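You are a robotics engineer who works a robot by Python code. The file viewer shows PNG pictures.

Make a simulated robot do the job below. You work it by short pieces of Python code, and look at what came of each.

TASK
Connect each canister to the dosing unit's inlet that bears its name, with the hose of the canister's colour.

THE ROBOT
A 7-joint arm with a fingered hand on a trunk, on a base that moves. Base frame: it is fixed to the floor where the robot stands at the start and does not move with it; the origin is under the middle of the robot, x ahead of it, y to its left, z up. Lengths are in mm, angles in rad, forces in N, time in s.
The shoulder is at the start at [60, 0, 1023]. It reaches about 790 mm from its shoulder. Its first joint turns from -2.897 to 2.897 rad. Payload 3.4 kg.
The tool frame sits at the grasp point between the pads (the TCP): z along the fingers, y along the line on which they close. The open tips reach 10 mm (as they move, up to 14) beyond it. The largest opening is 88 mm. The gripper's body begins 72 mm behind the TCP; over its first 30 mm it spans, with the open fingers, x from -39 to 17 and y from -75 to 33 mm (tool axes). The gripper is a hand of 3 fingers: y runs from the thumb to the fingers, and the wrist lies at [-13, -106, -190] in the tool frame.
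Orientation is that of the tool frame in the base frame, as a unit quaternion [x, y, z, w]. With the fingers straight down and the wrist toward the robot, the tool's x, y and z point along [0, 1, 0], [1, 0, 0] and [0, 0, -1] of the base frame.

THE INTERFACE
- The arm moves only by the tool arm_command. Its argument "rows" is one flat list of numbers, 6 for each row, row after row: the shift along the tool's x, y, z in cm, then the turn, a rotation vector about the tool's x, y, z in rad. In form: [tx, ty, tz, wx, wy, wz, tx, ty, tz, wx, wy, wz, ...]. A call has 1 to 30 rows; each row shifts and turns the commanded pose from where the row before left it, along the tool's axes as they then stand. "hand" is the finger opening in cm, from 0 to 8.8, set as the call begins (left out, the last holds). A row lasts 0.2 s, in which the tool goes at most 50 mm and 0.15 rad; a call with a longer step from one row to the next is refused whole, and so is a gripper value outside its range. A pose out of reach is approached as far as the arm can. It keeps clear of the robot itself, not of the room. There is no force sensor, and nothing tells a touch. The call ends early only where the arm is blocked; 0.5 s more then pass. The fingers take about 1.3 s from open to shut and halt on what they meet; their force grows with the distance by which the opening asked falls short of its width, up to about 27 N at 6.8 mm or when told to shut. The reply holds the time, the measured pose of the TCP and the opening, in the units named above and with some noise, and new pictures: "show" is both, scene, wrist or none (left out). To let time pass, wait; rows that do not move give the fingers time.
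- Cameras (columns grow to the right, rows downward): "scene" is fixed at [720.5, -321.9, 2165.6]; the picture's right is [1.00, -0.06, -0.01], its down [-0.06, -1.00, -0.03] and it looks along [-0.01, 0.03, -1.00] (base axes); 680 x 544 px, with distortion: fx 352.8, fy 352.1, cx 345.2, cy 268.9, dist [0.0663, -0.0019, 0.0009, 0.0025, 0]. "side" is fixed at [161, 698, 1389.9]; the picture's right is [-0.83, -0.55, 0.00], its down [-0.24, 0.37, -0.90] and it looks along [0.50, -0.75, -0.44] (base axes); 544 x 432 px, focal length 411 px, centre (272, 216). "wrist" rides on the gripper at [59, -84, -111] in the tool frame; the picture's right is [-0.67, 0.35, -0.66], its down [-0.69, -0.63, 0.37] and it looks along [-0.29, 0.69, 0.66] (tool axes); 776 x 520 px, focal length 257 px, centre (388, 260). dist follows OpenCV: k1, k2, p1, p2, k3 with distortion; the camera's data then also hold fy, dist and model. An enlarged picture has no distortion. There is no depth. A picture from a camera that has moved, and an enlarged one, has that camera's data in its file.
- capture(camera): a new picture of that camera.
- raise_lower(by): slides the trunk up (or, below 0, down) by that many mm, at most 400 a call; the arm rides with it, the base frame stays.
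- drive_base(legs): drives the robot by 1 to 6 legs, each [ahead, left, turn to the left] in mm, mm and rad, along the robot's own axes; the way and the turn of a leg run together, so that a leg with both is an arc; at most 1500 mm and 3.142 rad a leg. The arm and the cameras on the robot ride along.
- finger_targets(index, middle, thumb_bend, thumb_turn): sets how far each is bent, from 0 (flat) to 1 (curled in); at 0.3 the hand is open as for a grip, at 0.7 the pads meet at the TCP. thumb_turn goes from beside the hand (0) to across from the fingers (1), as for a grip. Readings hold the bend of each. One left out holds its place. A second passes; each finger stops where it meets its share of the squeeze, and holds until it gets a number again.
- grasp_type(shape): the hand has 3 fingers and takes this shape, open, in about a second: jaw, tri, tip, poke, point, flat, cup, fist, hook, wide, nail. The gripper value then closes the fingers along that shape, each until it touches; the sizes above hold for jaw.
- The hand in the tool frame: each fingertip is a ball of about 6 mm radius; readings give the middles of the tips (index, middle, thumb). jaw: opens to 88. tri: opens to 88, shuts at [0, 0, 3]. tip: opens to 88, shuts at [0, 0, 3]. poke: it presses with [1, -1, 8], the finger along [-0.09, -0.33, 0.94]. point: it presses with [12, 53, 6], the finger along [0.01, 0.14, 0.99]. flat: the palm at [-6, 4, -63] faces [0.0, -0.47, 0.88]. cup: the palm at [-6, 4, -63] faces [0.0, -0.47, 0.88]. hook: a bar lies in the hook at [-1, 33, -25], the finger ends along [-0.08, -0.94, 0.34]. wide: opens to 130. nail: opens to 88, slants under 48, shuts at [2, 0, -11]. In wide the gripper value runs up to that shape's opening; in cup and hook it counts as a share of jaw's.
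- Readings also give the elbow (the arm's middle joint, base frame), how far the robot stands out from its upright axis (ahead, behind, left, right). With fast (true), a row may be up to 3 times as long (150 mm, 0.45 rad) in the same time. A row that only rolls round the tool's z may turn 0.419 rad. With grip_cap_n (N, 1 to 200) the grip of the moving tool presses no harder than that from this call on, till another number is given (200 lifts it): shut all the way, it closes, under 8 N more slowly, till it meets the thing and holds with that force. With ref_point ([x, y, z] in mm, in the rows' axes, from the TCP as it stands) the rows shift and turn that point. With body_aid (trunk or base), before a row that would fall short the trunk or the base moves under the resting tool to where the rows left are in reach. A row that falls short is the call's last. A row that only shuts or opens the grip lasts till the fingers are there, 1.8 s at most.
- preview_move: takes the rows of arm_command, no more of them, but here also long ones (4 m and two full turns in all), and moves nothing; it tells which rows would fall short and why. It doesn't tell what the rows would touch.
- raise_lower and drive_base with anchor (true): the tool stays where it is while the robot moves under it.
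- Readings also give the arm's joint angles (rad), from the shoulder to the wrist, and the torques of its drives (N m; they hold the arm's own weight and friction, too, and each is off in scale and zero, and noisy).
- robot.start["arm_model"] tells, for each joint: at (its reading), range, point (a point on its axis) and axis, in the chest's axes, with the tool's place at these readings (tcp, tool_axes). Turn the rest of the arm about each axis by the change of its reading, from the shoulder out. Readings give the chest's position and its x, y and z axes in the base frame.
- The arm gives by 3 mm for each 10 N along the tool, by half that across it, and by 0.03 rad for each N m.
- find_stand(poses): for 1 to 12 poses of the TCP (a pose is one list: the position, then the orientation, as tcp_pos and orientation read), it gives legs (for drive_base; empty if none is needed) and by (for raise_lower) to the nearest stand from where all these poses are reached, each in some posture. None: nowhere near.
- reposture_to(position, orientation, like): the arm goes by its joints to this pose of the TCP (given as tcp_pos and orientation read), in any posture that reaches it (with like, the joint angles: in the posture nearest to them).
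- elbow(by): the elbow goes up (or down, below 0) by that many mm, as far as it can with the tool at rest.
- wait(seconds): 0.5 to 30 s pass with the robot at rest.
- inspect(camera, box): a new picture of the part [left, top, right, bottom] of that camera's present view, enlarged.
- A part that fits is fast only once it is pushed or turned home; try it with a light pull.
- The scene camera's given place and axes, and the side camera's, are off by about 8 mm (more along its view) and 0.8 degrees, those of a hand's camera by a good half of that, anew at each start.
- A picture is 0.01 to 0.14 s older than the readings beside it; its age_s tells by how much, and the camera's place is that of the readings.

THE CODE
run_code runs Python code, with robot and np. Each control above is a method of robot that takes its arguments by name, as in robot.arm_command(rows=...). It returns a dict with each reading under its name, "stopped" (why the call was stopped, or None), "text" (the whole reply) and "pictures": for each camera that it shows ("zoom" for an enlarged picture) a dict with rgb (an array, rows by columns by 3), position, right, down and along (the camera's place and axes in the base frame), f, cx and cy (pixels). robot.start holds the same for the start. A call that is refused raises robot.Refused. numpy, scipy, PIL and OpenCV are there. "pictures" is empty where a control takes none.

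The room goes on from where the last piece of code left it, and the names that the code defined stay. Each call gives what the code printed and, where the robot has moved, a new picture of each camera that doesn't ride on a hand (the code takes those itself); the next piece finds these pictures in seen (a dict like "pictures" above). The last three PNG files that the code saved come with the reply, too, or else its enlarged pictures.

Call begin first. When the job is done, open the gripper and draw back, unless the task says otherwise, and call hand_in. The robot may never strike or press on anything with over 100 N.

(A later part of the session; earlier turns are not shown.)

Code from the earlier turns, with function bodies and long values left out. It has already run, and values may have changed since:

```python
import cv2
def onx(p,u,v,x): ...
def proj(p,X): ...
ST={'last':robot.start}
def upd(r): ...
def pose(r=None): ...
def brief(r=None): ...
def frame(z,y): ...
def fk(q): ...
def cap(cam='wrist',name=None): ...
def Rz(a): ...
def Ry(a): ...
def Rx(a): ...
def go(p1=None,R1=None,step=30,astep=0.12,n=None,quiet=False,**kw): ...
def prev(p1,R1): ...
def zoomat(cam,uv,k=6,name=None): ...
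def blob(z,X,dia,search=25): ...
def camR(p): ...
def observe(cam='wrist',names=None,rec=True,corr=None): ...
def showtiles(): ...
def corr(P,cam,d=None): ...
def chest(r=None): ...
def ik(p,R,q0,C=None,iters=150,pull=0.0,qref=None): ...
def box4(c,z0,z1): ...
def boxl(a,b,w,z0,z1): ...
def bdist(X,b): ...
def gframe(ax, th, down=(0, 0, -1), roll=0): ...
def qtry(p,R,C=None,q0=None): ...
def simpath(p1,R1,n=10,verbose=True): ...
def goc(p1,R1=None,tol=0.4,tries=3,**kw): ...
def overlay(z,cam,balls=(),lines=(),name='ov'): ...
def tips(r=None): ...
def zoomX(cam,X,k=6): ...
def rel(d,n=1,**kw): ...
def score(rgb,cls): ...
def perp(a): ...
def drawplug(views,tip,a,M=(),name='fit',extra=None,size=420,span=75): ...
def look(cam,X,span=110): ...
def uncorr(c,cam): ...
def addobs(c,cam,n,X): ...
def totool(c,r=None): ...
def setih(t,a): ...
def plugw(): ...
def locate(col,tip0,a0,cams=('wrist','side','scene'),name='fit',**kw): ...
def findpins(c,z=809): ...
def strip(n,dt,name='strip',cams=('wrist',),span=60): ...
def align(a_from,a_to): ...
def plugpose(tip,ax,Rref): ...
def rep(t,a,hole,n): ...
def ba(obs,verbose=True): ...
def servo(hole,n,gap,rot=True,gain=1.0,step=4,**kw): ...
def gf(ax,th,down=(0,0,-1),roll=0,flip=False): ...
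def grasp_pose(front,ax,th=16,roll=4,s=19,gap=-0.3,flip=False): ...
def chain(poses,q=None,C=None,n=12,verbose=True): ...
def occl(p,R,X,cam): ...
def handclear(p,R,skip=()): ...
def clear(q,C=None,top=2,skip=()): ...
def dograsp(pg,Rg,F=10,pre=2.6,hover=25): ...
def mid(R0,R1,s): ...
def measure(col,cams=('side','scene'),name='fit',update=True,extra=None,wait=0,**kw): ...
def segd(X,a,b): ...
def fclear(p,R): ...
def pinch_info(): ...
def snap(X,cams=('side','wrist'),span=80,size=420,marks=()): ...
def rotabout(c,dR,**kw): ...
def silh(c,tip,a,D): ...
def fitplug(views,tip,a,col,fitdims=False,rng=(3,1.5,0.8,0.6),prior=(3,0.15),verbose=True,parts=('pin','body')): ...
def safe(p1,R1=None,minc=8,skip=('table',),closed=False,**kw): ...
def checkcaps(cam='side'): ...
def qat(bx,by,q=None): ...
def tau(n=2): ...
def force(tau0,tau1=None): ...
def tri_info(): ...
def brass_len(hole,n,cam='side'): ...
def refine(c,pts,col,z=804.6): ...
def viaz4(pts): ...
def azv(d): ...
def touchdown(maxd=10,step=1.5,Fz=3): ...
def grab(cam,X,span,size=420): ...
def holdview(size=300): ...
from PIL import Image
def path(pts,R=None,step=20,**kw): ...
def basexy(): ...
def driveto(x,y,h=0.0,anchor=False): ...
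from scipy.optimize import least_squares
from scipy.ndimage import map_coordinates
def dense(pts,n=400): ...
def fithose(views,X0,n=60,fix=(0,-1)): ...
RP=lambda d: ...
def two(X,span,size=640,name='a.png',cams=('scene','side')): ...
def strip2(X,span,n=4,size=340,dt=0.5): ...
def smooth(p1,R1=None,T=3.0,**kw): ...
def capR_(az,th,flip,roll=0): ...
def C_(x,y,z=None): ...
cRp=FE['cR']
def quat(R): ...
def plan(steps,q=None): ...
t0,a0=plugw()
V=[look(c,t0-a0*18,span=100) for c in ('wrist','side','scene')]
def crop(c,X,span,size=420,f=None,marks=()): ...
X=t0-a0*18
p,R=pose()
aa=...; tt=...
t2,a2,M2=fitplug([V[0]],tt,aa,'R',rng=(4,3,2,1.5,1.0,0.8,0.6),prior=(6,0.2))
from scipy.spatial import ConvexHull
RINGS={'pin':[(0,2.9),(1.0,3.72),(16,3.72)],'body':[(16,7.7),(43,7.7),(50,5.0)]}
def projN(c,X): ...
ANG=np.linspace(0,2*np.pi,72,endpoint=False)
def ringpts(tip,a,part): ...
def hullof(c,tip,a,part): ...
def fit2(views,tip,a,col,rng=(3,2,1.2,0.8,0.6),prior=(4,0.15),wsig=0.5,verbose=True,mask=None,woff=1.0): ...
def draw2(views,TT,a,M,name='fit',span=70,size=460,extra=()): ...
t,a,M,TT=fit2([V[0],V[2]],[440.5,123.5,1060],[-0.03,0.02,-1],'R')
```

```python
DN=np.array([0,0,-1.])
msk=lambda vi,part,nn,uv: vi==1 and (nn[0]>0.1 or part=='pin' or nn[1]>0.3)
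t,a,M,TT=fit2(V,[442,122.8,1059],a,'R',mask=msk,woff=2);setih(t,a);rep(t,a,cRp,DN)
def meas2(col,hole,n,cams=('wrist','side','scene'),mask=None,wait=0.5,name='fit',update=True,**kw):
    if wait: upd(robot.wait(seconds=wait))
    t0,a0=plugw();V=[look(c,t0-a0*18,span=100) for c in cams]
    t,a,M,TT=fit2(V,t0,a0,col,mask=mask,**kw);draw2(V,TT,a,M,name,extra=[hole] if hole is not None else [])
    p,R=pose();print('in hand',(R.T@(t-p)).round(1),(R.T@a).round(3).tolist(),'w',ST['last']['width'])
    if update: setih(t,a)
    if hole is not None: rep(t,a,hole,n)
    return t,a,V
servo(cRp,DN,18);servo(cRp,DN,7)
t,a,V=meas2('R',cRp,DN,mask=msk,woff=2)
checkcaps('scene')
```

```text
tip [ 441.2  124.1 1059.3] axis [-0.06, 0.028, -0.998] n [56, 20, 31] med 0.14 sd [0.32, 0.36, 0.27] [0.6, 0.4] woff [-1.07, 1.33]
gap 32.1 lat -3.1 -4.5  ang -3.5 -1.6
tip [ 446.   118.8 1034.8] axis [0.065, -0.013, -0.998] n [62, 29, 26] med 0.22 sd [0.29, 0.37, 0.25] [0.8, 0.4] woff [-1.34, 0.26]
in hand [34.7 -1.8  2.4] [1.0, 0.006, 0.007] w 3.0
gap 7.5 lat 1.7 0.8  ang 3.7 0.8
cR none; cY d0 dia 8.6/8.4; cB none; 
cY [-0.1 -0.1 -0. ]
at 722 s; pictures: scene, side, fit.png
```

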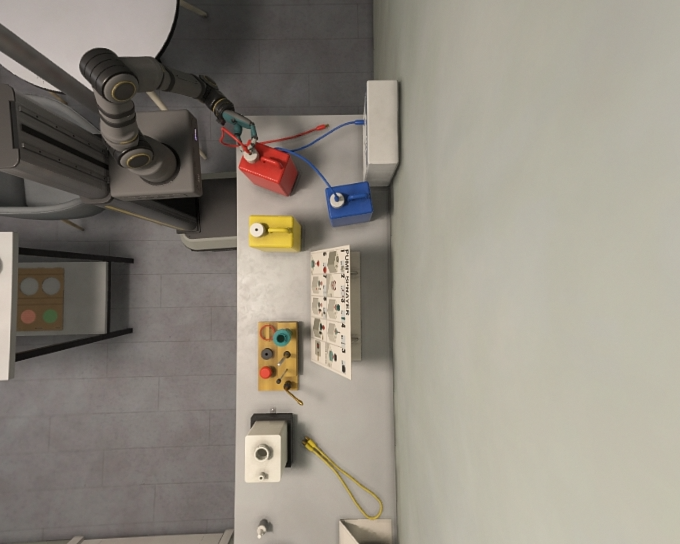

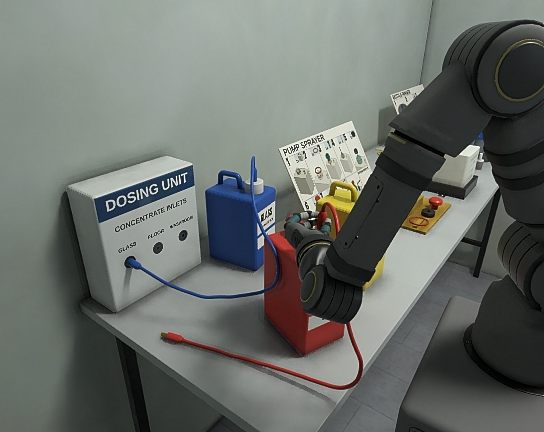

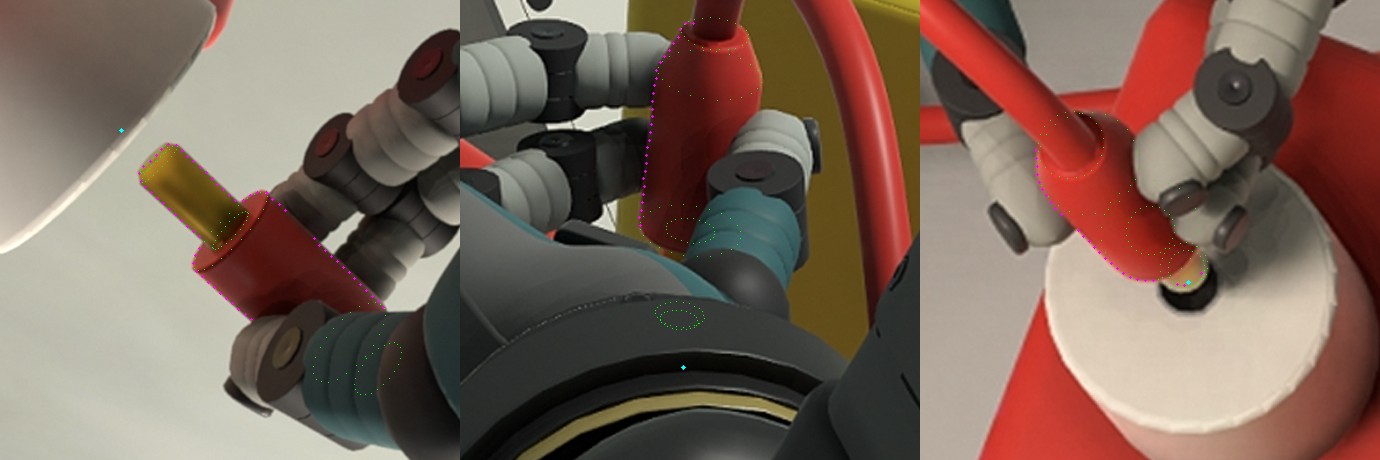

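```python
msk2=lambda vi,part,nn,uv: vi==1 and (part=='pin')
t,a,V=meas2('R',cRp,DN,mask=msk2,woff=2,wait=0)
servo(cRp,DN,3)
t,a,V=meas2('R',cRp,DN,mask=msk2,woff=2,wait=1);tri_info()
```

```text
tip [ 445.9  118.9 1034.9] axis [0.063, -0.011, -0.998] n [62, 44, 27] med 0.22 sd [0.26, 0.3, 0.15] [0.6, 0.4] woff [-1.4, 0.13]
in hand [34.6 -1.8  2.4] [1.0, 0.005, 0.005] w 3.0
gap 7.6 lat 1.6 0.7  ang 3.6 0.6
tip [ 442.7  120.1 1030.6] axis [-0.047, 0.013, -0.999] n [56, 29, 25] med 0.23 sd [0.29, 0.35, 0.23] [0.6, 0.4] woff [-0.08, 0.74]
in hand [32.1 -1.9  2.5] [0.999, -0.041, -0.014] w 2.6
gap 3.4 lat -1.6 -0.5  ang -2.7 -0.7
(s 9.4 beyond 0.6) (s 25.8 beyond 1.0) (s 16.5 beyond 0.4) theta -0.8 yaw -2.4 w 2.6
at 725 s; pictures: scene, side, fit.png
```

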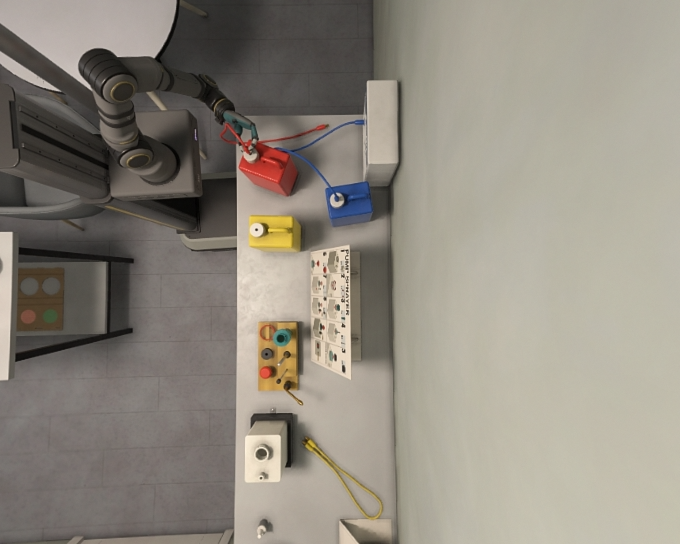

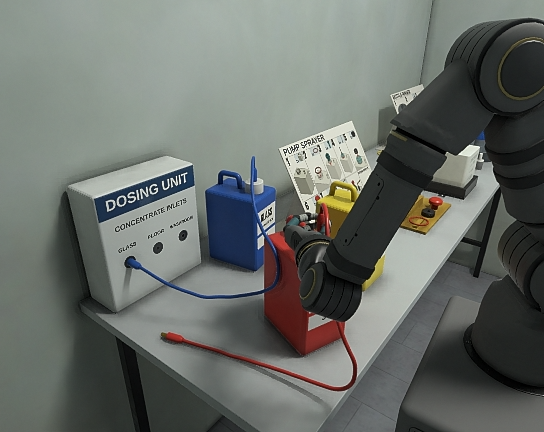

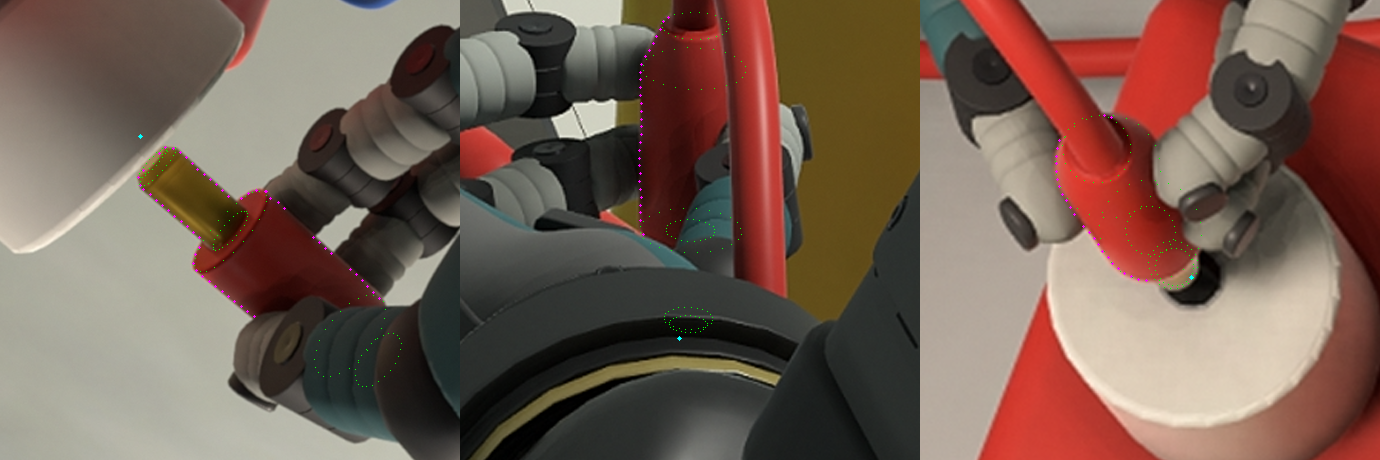

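```python
servo(cRp,DN,2,rot=False,gain=0.9)
t,a,V=meas2('R',cRp,DN,mask=msk2,woff=2,wait=1)
```

```text
tip [ 444.3  118.7 1029.3] axis [-0.035, -0.008, -0.999] n [48, 30, 23] med 0.23 sd [0.3, 0.39, 0.2] [0.7, 0.4] woff [0.72, 0.81]
in hand [32.2 -2.6  2.5] [1.0, -0.03, 0.008] w 2.6
gap 2.1 lat 0.0 1.0  ang -2.0 0.5
at 726 s; pictures: scene, side, fit.png
```

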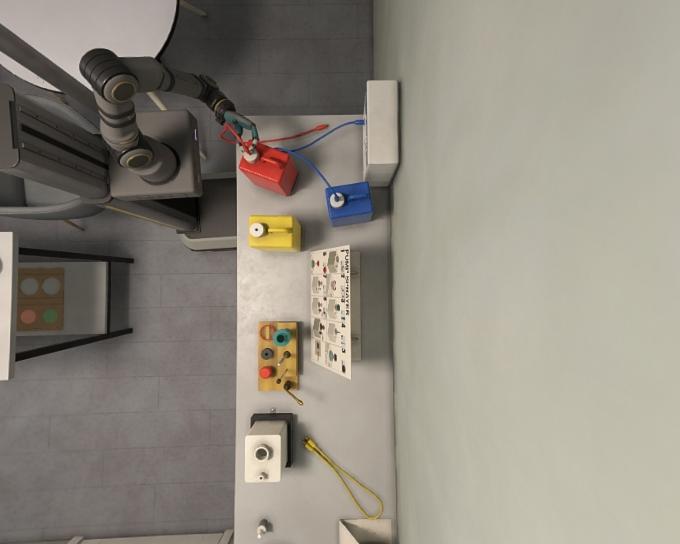

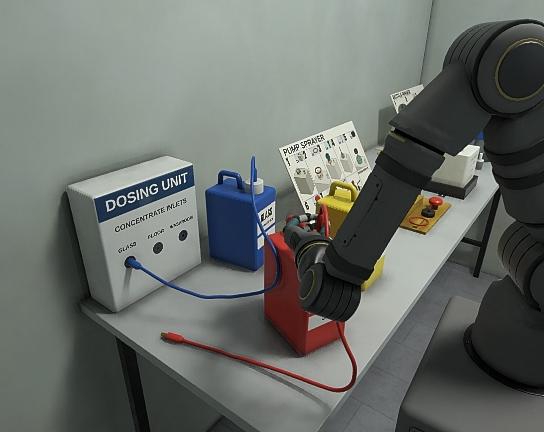

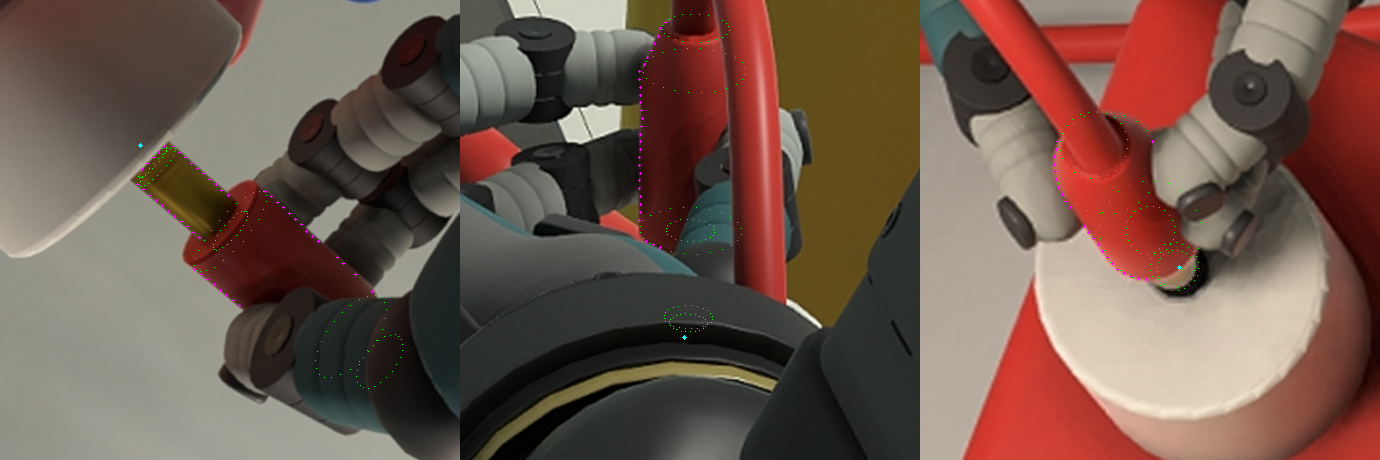

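```python
tau0=tau(2)
def pushstep(d,n=2):
    rel(d,n=n);F=force(tau0,tau(1));t,a=plugw();print('p',pose()[0].round(1),'tip',t.round(1),'F',F.round(1),ST['last']['width']);return F
for d in ([0,0.4,-3],[0,0,-2.5],[0,0,-2.5]):
    F=pushstep(d)
    if F[2]<-5: break
def views3(X,span=70,name='a.png',cams=('wrist','side','scene'),size=440):
    Image.fromarray(np.hstack([grab(c,X,span,size) for c in cams])).save(name)
views3(cRp+[0,0,15])
```

```text
p [ 447.1  122.  1058.7] tip [ 444.5  119.5 1026.5] F [-0.1 -0.   0. ] 2.5
p [ 446.6  122.1 1056.7] tip [ 444.   119.6 1024.5] F [-0.7  0.1 -1. ] 2.5
p [ 447.1  122.2 1054.5] tip [ 444.5  119.7 1022.3] F [-1.5 -0.1 -3.2] 2.5
at 731 s; pictures: scene, side, a.png
```

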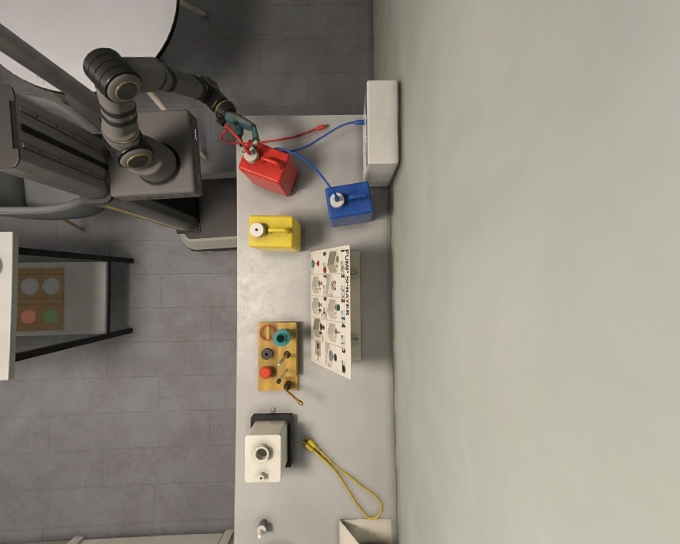

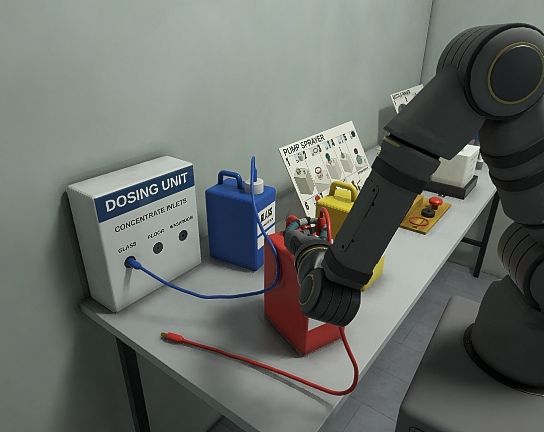

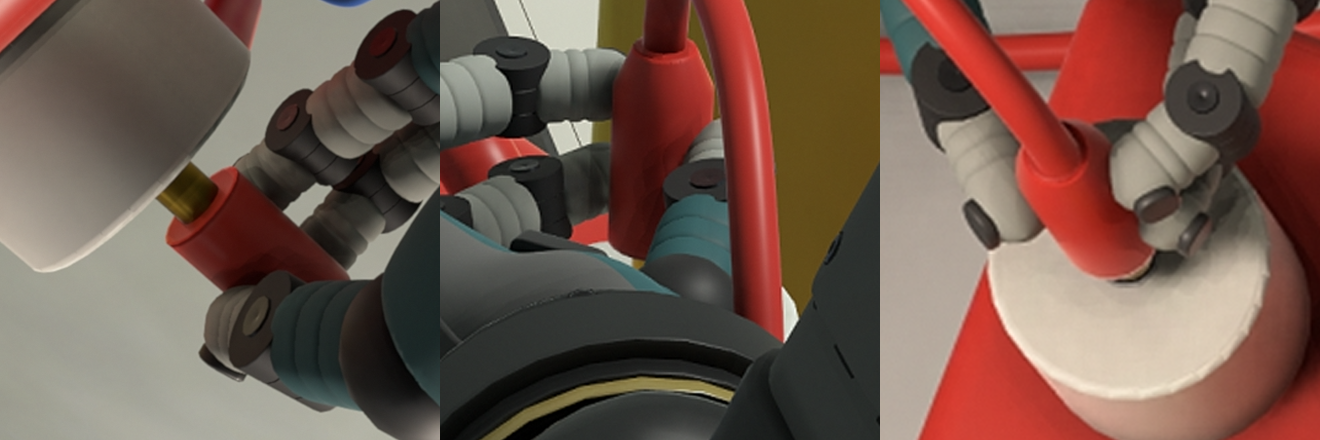

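```python
upd(robot.arm_command(rows=[0]*6,hand=0,grip_cap_n=18))
for i in range(3):
    F=pushstep([0,0,-3])
    if F[2]<-10: break
mskb=lambda vi,part,nn,uv: part=='pin'
t,a,V=meas2('R',cRp,DN,mask=mskb,woff=2,wait=0,rng=(4,3,2,1.2,0.8,0.6));tri_info()
```

```text
p [ 447.   121.6 1052. ] tip [ 444.5  119.  1019.8] F [-2.3  0.1 -4.3] 2.3
p [ 447.7  120.9 1050.5] tip [ 445.3  118.3 1018.3] F [ -0.8  -0.  -11.1] 2.8
tip [ 444.7  119.  1016.8] axis [-0.028, -0.015, -0.999] n [32, 34, 28] med 0.35 sd [0.3, 0.38, 0.15] [0.8, 0.4] woff [0.45, 0.34]
in hand [33.7 -3.2  1.8] [0.999, -0.03, 0.013] w 2.8
gap -10.5 lat 0.4 0.7  ang -1.6 0.9
(s 7.8 beyond 2.8) (s 21.9 beyond 2.3) (s 17.2 beyond 1.2) theta 0.7 yaw -1.7 w 2.8
at 735 s; pictures: scene, side, fit.png
```

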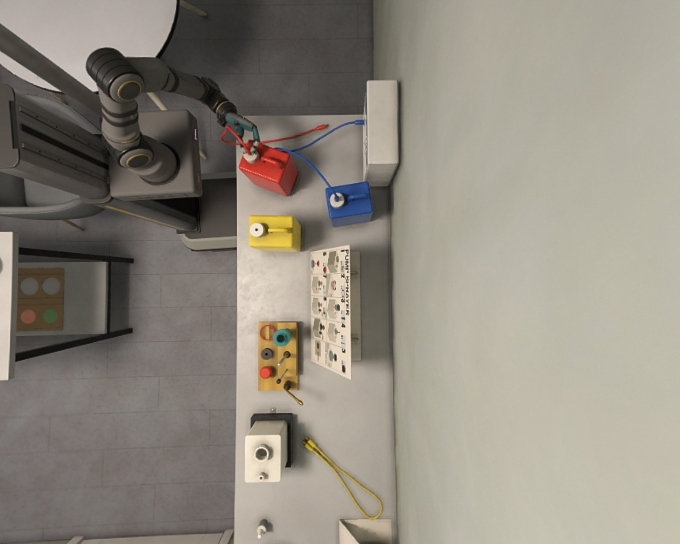

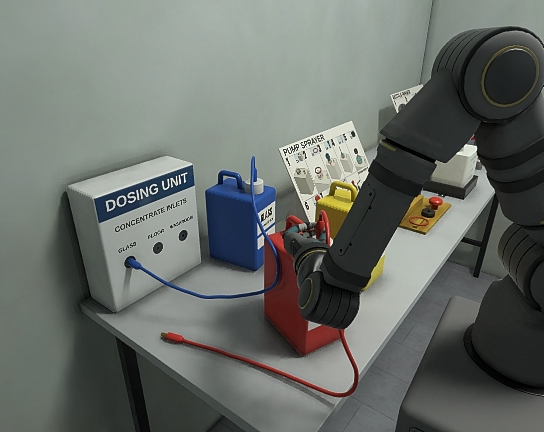

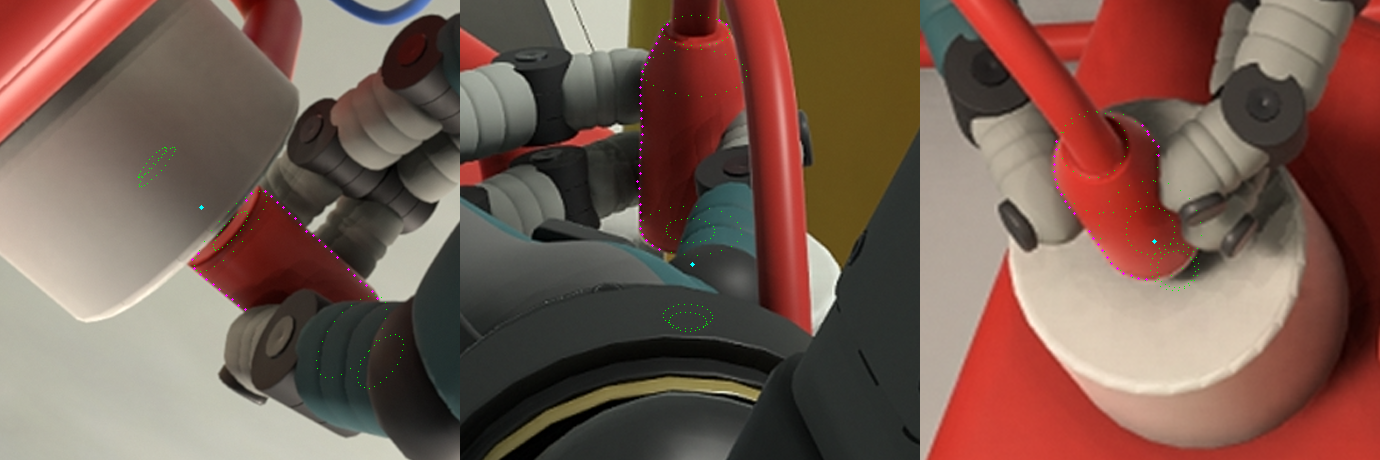

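```python
upd(robot.arm_command(rows=[0]*6,hand=0,grip_cap_n=20))
for i in range(2):
    F=pushstep([0,0,-2.5])
    t,a,V=meas2('R',cRp,DN,mask=mskb,woff=2,wait=0,rng=(4,3,2,1.2,0.8,0.6));tri_info()
    if F[2]<-22 or t[2]<cRp[2]-15.3: break
```

```text
p [ 445.1  121.5 1047.6] tip [ 442.   119.6 1013.9] F [ -0.4  -0.1 -13.9] 2.8
tip [ 444.5  119.2 1015.7] axis [-0.021, -0.005, -1.0] n [27, 46, 30] med 0.42 sd [0.28, 0.33, 0.12] [0.6, 0.4] woff [2.14, 1.75]
in hand [31.9 -0.7  2.3] [1.0, -0.019, 0.004] w 2.8
gap -11.5 lat 0.2 0.4  ang -1.2 0.3
(s 8.0 beyond 2.2) (s 23.2 beyond 2.0) (s 16.9 beyond 0.4) theta 0.3 yaw -1.1 w 2.8
p [ 447.8  122.8 1046.4] tip [ 447.2  120.4 1014.5] F [  1.1   1.1 -16. ] 2.1
tip [ 444.6  119.  1015.4] axis [-0.027, -0.022, -0.999] n [27, 34, 30] med 0.36 sd [0.32, 0.4, 0.14] [0.7, 0.4] woff [1.25, 1.7]
in hand [31.  -3.4  3.7] [0.999, -0.028, 0.019] w 2.1
gap -11.8 lat 0.3 0.7  ang -1.6 1.3
(s 6.9 beyond 1.0) (s 21.3 beyond 1.3) (s 16.0 beyond -0.5) theta 1.1 yaw -1.6 w 2.1
at 738 s; pictures: scene, side, fit.png
```

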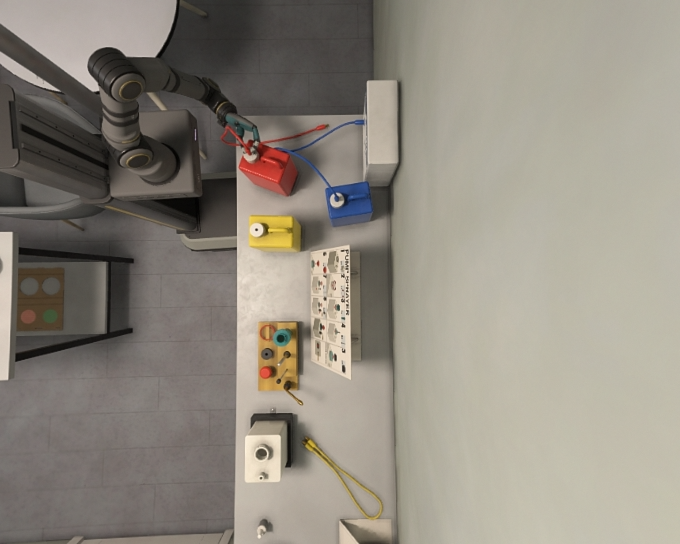

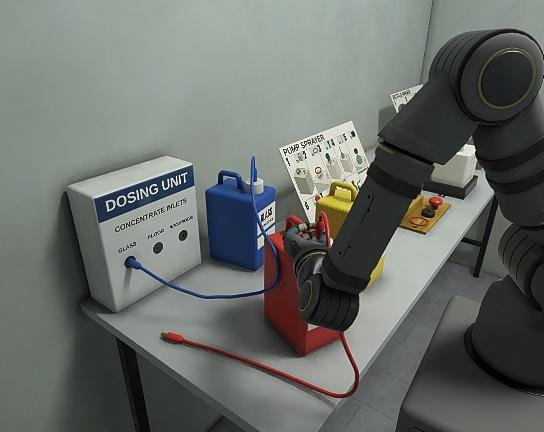

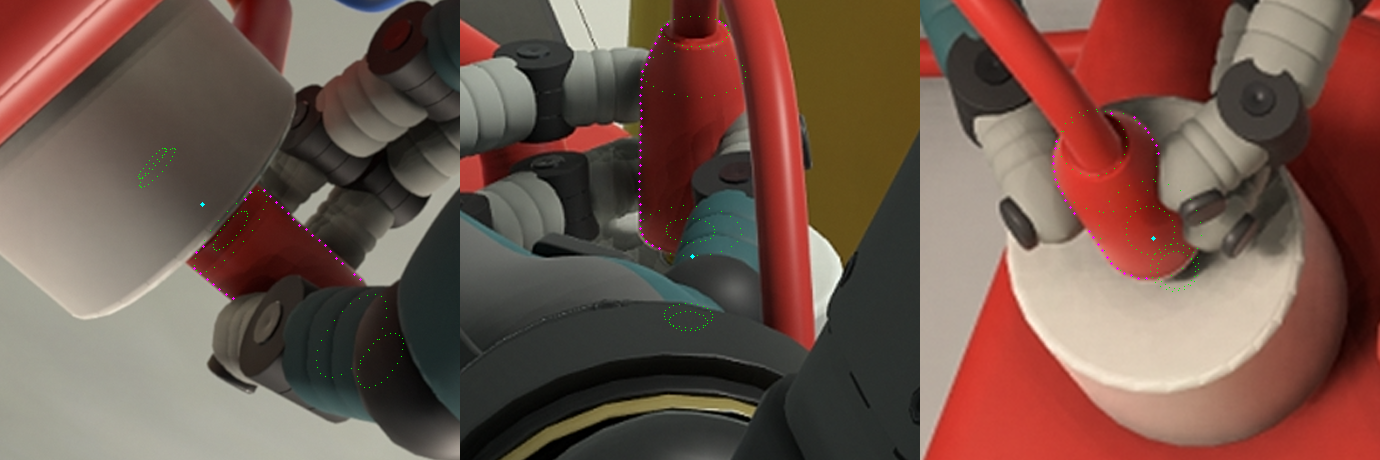

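```python
for i in range(2):
    F=pushstep([0,0,-2.5])
    t,a,V=meas2('R',cRp,DN,mask=mskb,cams=('side','scene'),wait=0,rng=(5,3,2,1.2,0.8,0.6));tri_info()
    if F[2]<-22 or t[2]<cRp[2]-15.3: break
views3(cRp+[0,0,12],name='a.png')
```

```text
p [ 446.6  122.7 1043.6] tip [ 443.2  118.9 1012.7] F [  0.6   0.1 -11.9] 2.8
tip [ 444.5  119.3 1012.5] axis [-0.006, -0.011, -1.0] n [42, 33] med 0.46 sd [0.3, 0.33, 0.13] [0.6, 0.4] woff [0.0, 0.0]
in hand [31.1 -2.1  3.2] [1.0, -0.001, 0.009] w 2.8
gap -14.7 lat 0.2 0.3  ang -0.4 0.6
(s 6.7 beyond 1.2) (s 24.0 beyond 1.1) (s 15.8 beyond 0.7) theta 0.5 yaw -0.0 w 2.8
p [ 446.7  122.9 1043.1] tip [ 444.8  119.5 1012. ] F [  0.5  -0.1 -17.6] 2.8
tip [ 444.5  119.1 1011.1] axis [0.004, -0.018, -1.0] n [43, 33] med 0.42 sd [0.31, 0.35, 0.11] [0.6, 0.4] woff [0.0, 0.0]
in hand [32.  -2.4  3.6] [1.0, 0.003, 0.016] w 2.8
gap -16.2 lat 0.2 0.5  ang 0.2 1.0
(s 7.6 beyond 0.9) (s 24.9 beyond 1.0) (s 16.8 beyond 0.6) theta 0.9 yaw 0.2 w 2.8
at 741 s; pictures: scene, side, fit.png, a.png
```

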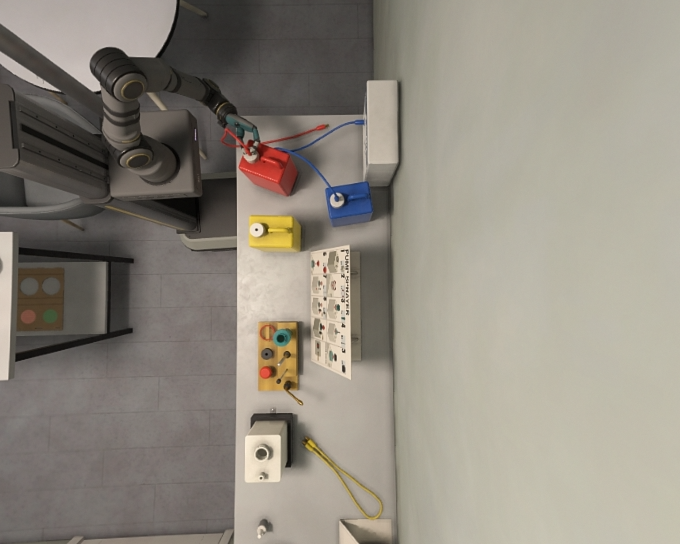

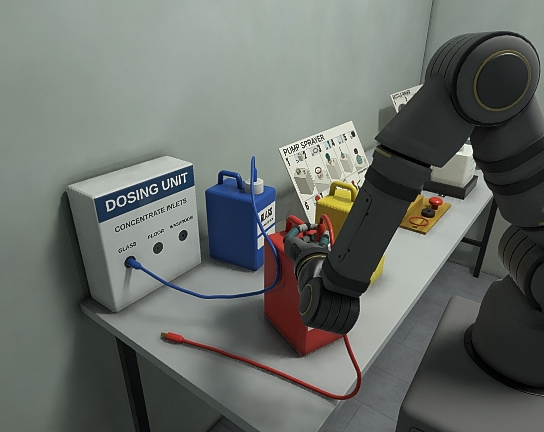

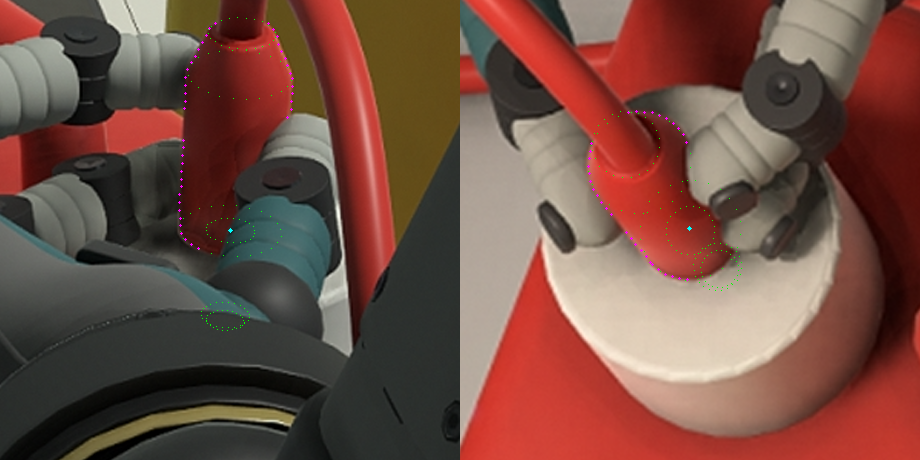

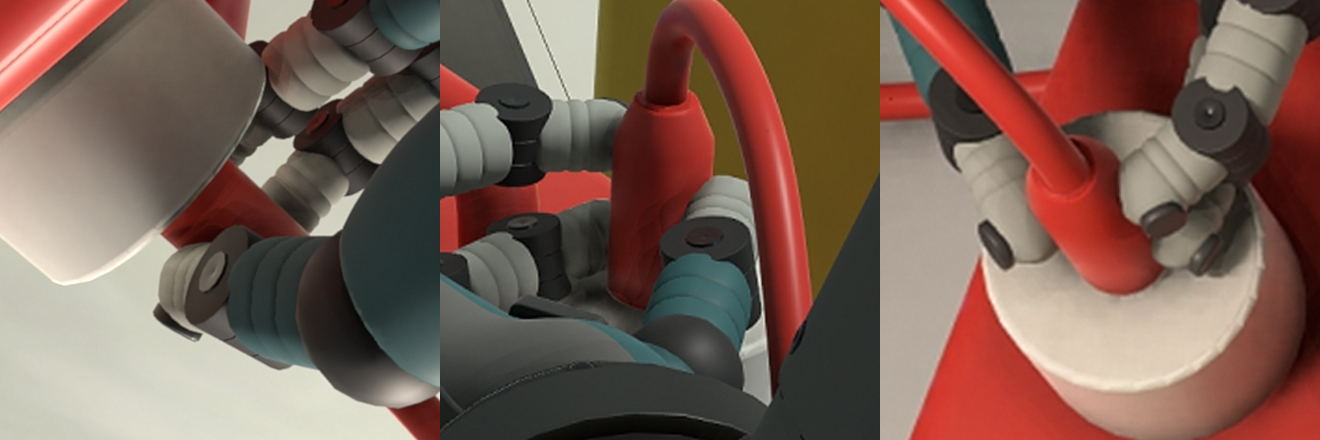

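```python
for i in range(6):
    F=pushstep([0,0,3 if i<2 else 2])
    if F[2]>3.5: break
setih(cRp+[0,0,-16],DN)
t,a,V=meas2('R',cRp,DN,mask=mskb,cams=('side','scene'),wait=0,rng=(4,3,2,1.2,0.8,0.6))
```

```text
p [ 447.3  123.2 1041.9] tip [ 444.9  119.4 1009.9] F [ 0.7 -0.3 -6. ] 2.2
p [ 446.1  122.1 1044.4] tip [ 443.7  118.4 1012.4] F [-0.1 -0.   4. ] 2.9
tip [ 444.5  119.3 1011. ] axis [0.012, -0.008, -1.0] n [44, 34] med 0.41 sd [0.28, 0.34, 0.14] [0.6, 0.4] woff [0.0, 0.0]
in hand [33.4 -1.5  2.7] [1.0, 0.018, 0.008] w 2.9
gap -16.3 lat 0.3 0.3  ang 0.7 0.4
at 743 s; pictures: scene, side, fit.png
```

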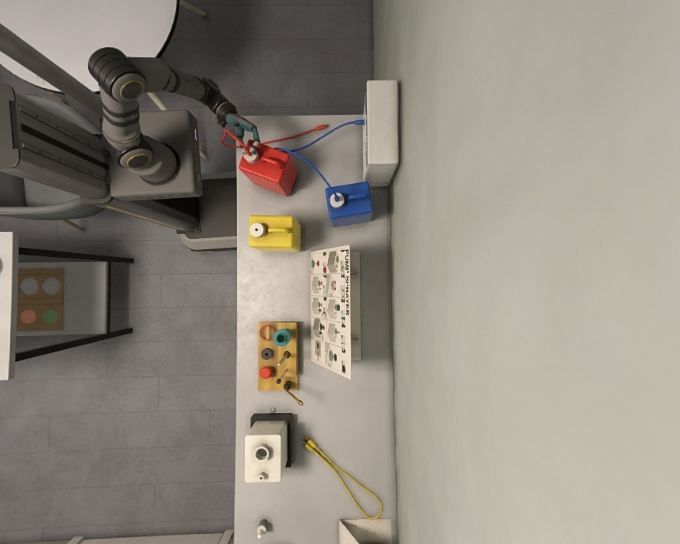

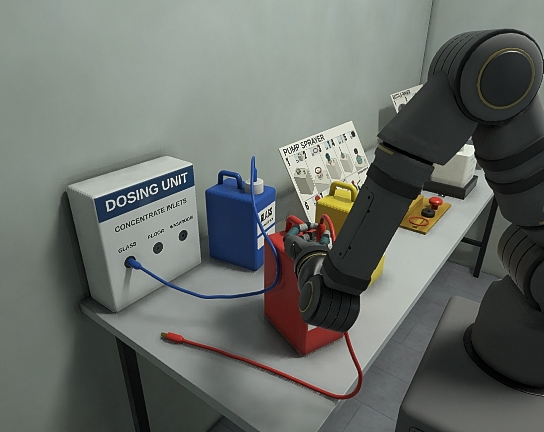

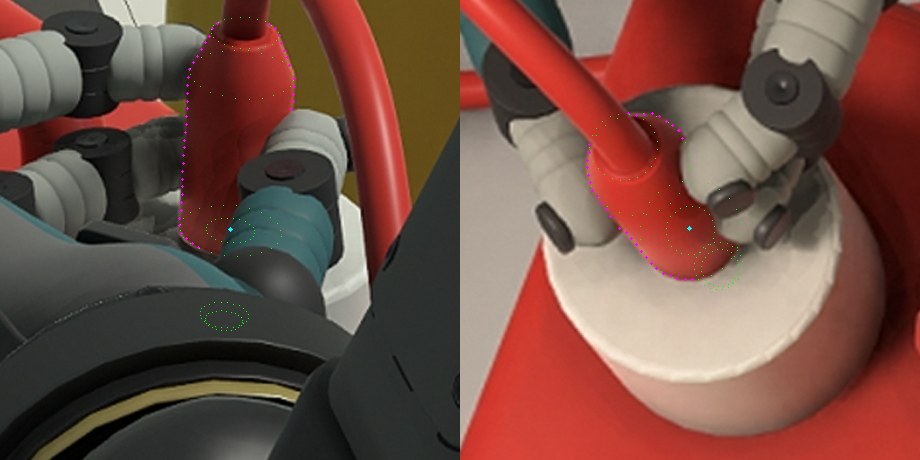

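```python
rel([0,0,-1],n=1)
upd(robot.arm_command(rows=[0]*18,hand=2.6))
p,R=pose()
rel(-R[:,2]*25+[0,0,4],n=5)
rel(-R[:,2]*55+[10,0,25],n=6)
brief()
two([520,220,930],520)
```

```text
t 749.3 p [ 453.9  200.9 1073.1] w 26.7 stop None q [-0.61, 0.48, 0.25, 2.1, 1.63, -1.74, -2.14] elb [226.6, 223.8, 1327.7]
at 749 s; pictures: scene, side, a.png
```

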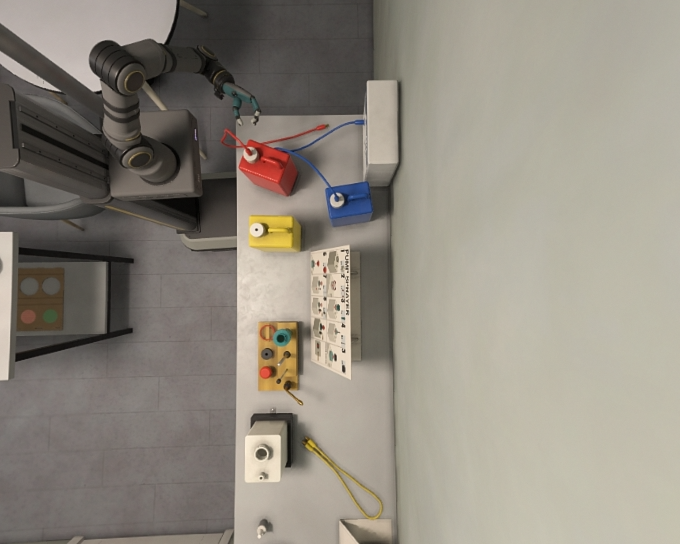

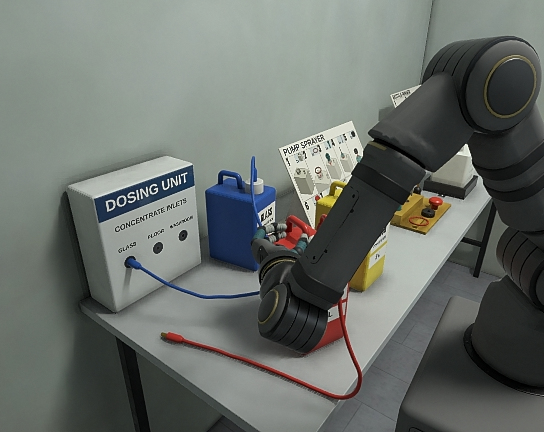

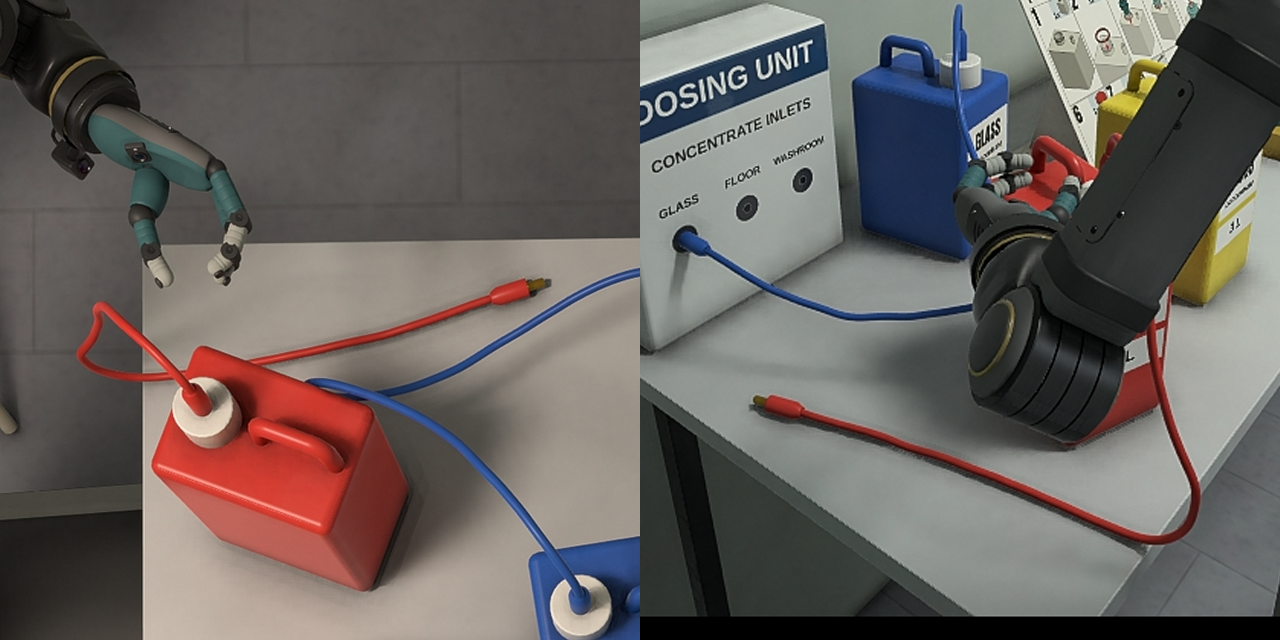

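```python
safe([500,330,1250],capR_(-60,25,True),step=20)
tB,aB=locate('R',[700,293,808.2],[0.96,0.27,0],cams=('side','scene'),name='f2')
cs=look('scene',[600,130,950],span=600);cd=look('side',[600,130,950],span=600)
Image.fromarray(cs['rgb']).save('cs.png');Image.fromarray(cd['rgb']).save('cd.png')
```

```text
t 752.2 p [ 499.2  330.3 1249.9] w 26.7 stop None q [-0.57, 0.07, 0.38, 1.7, 1.85, -1.26, -2.77] elb [145.4, 169.7, 1365.8]
   err [-0.8  0.3 -0.1] [-0.09, 0.06, -0.13]
   worst (101, 'red', 'h(0, -32, -15)', 0.12)
tip [701.3 291.9 808. ] axis [0.973, 0.231, -0.006] n [59, 59] med 0.11 sd [0.07, 0.07, 0.13]
at 752 s; pictures: scene, side, f2.png, cs.png, cd.png
```

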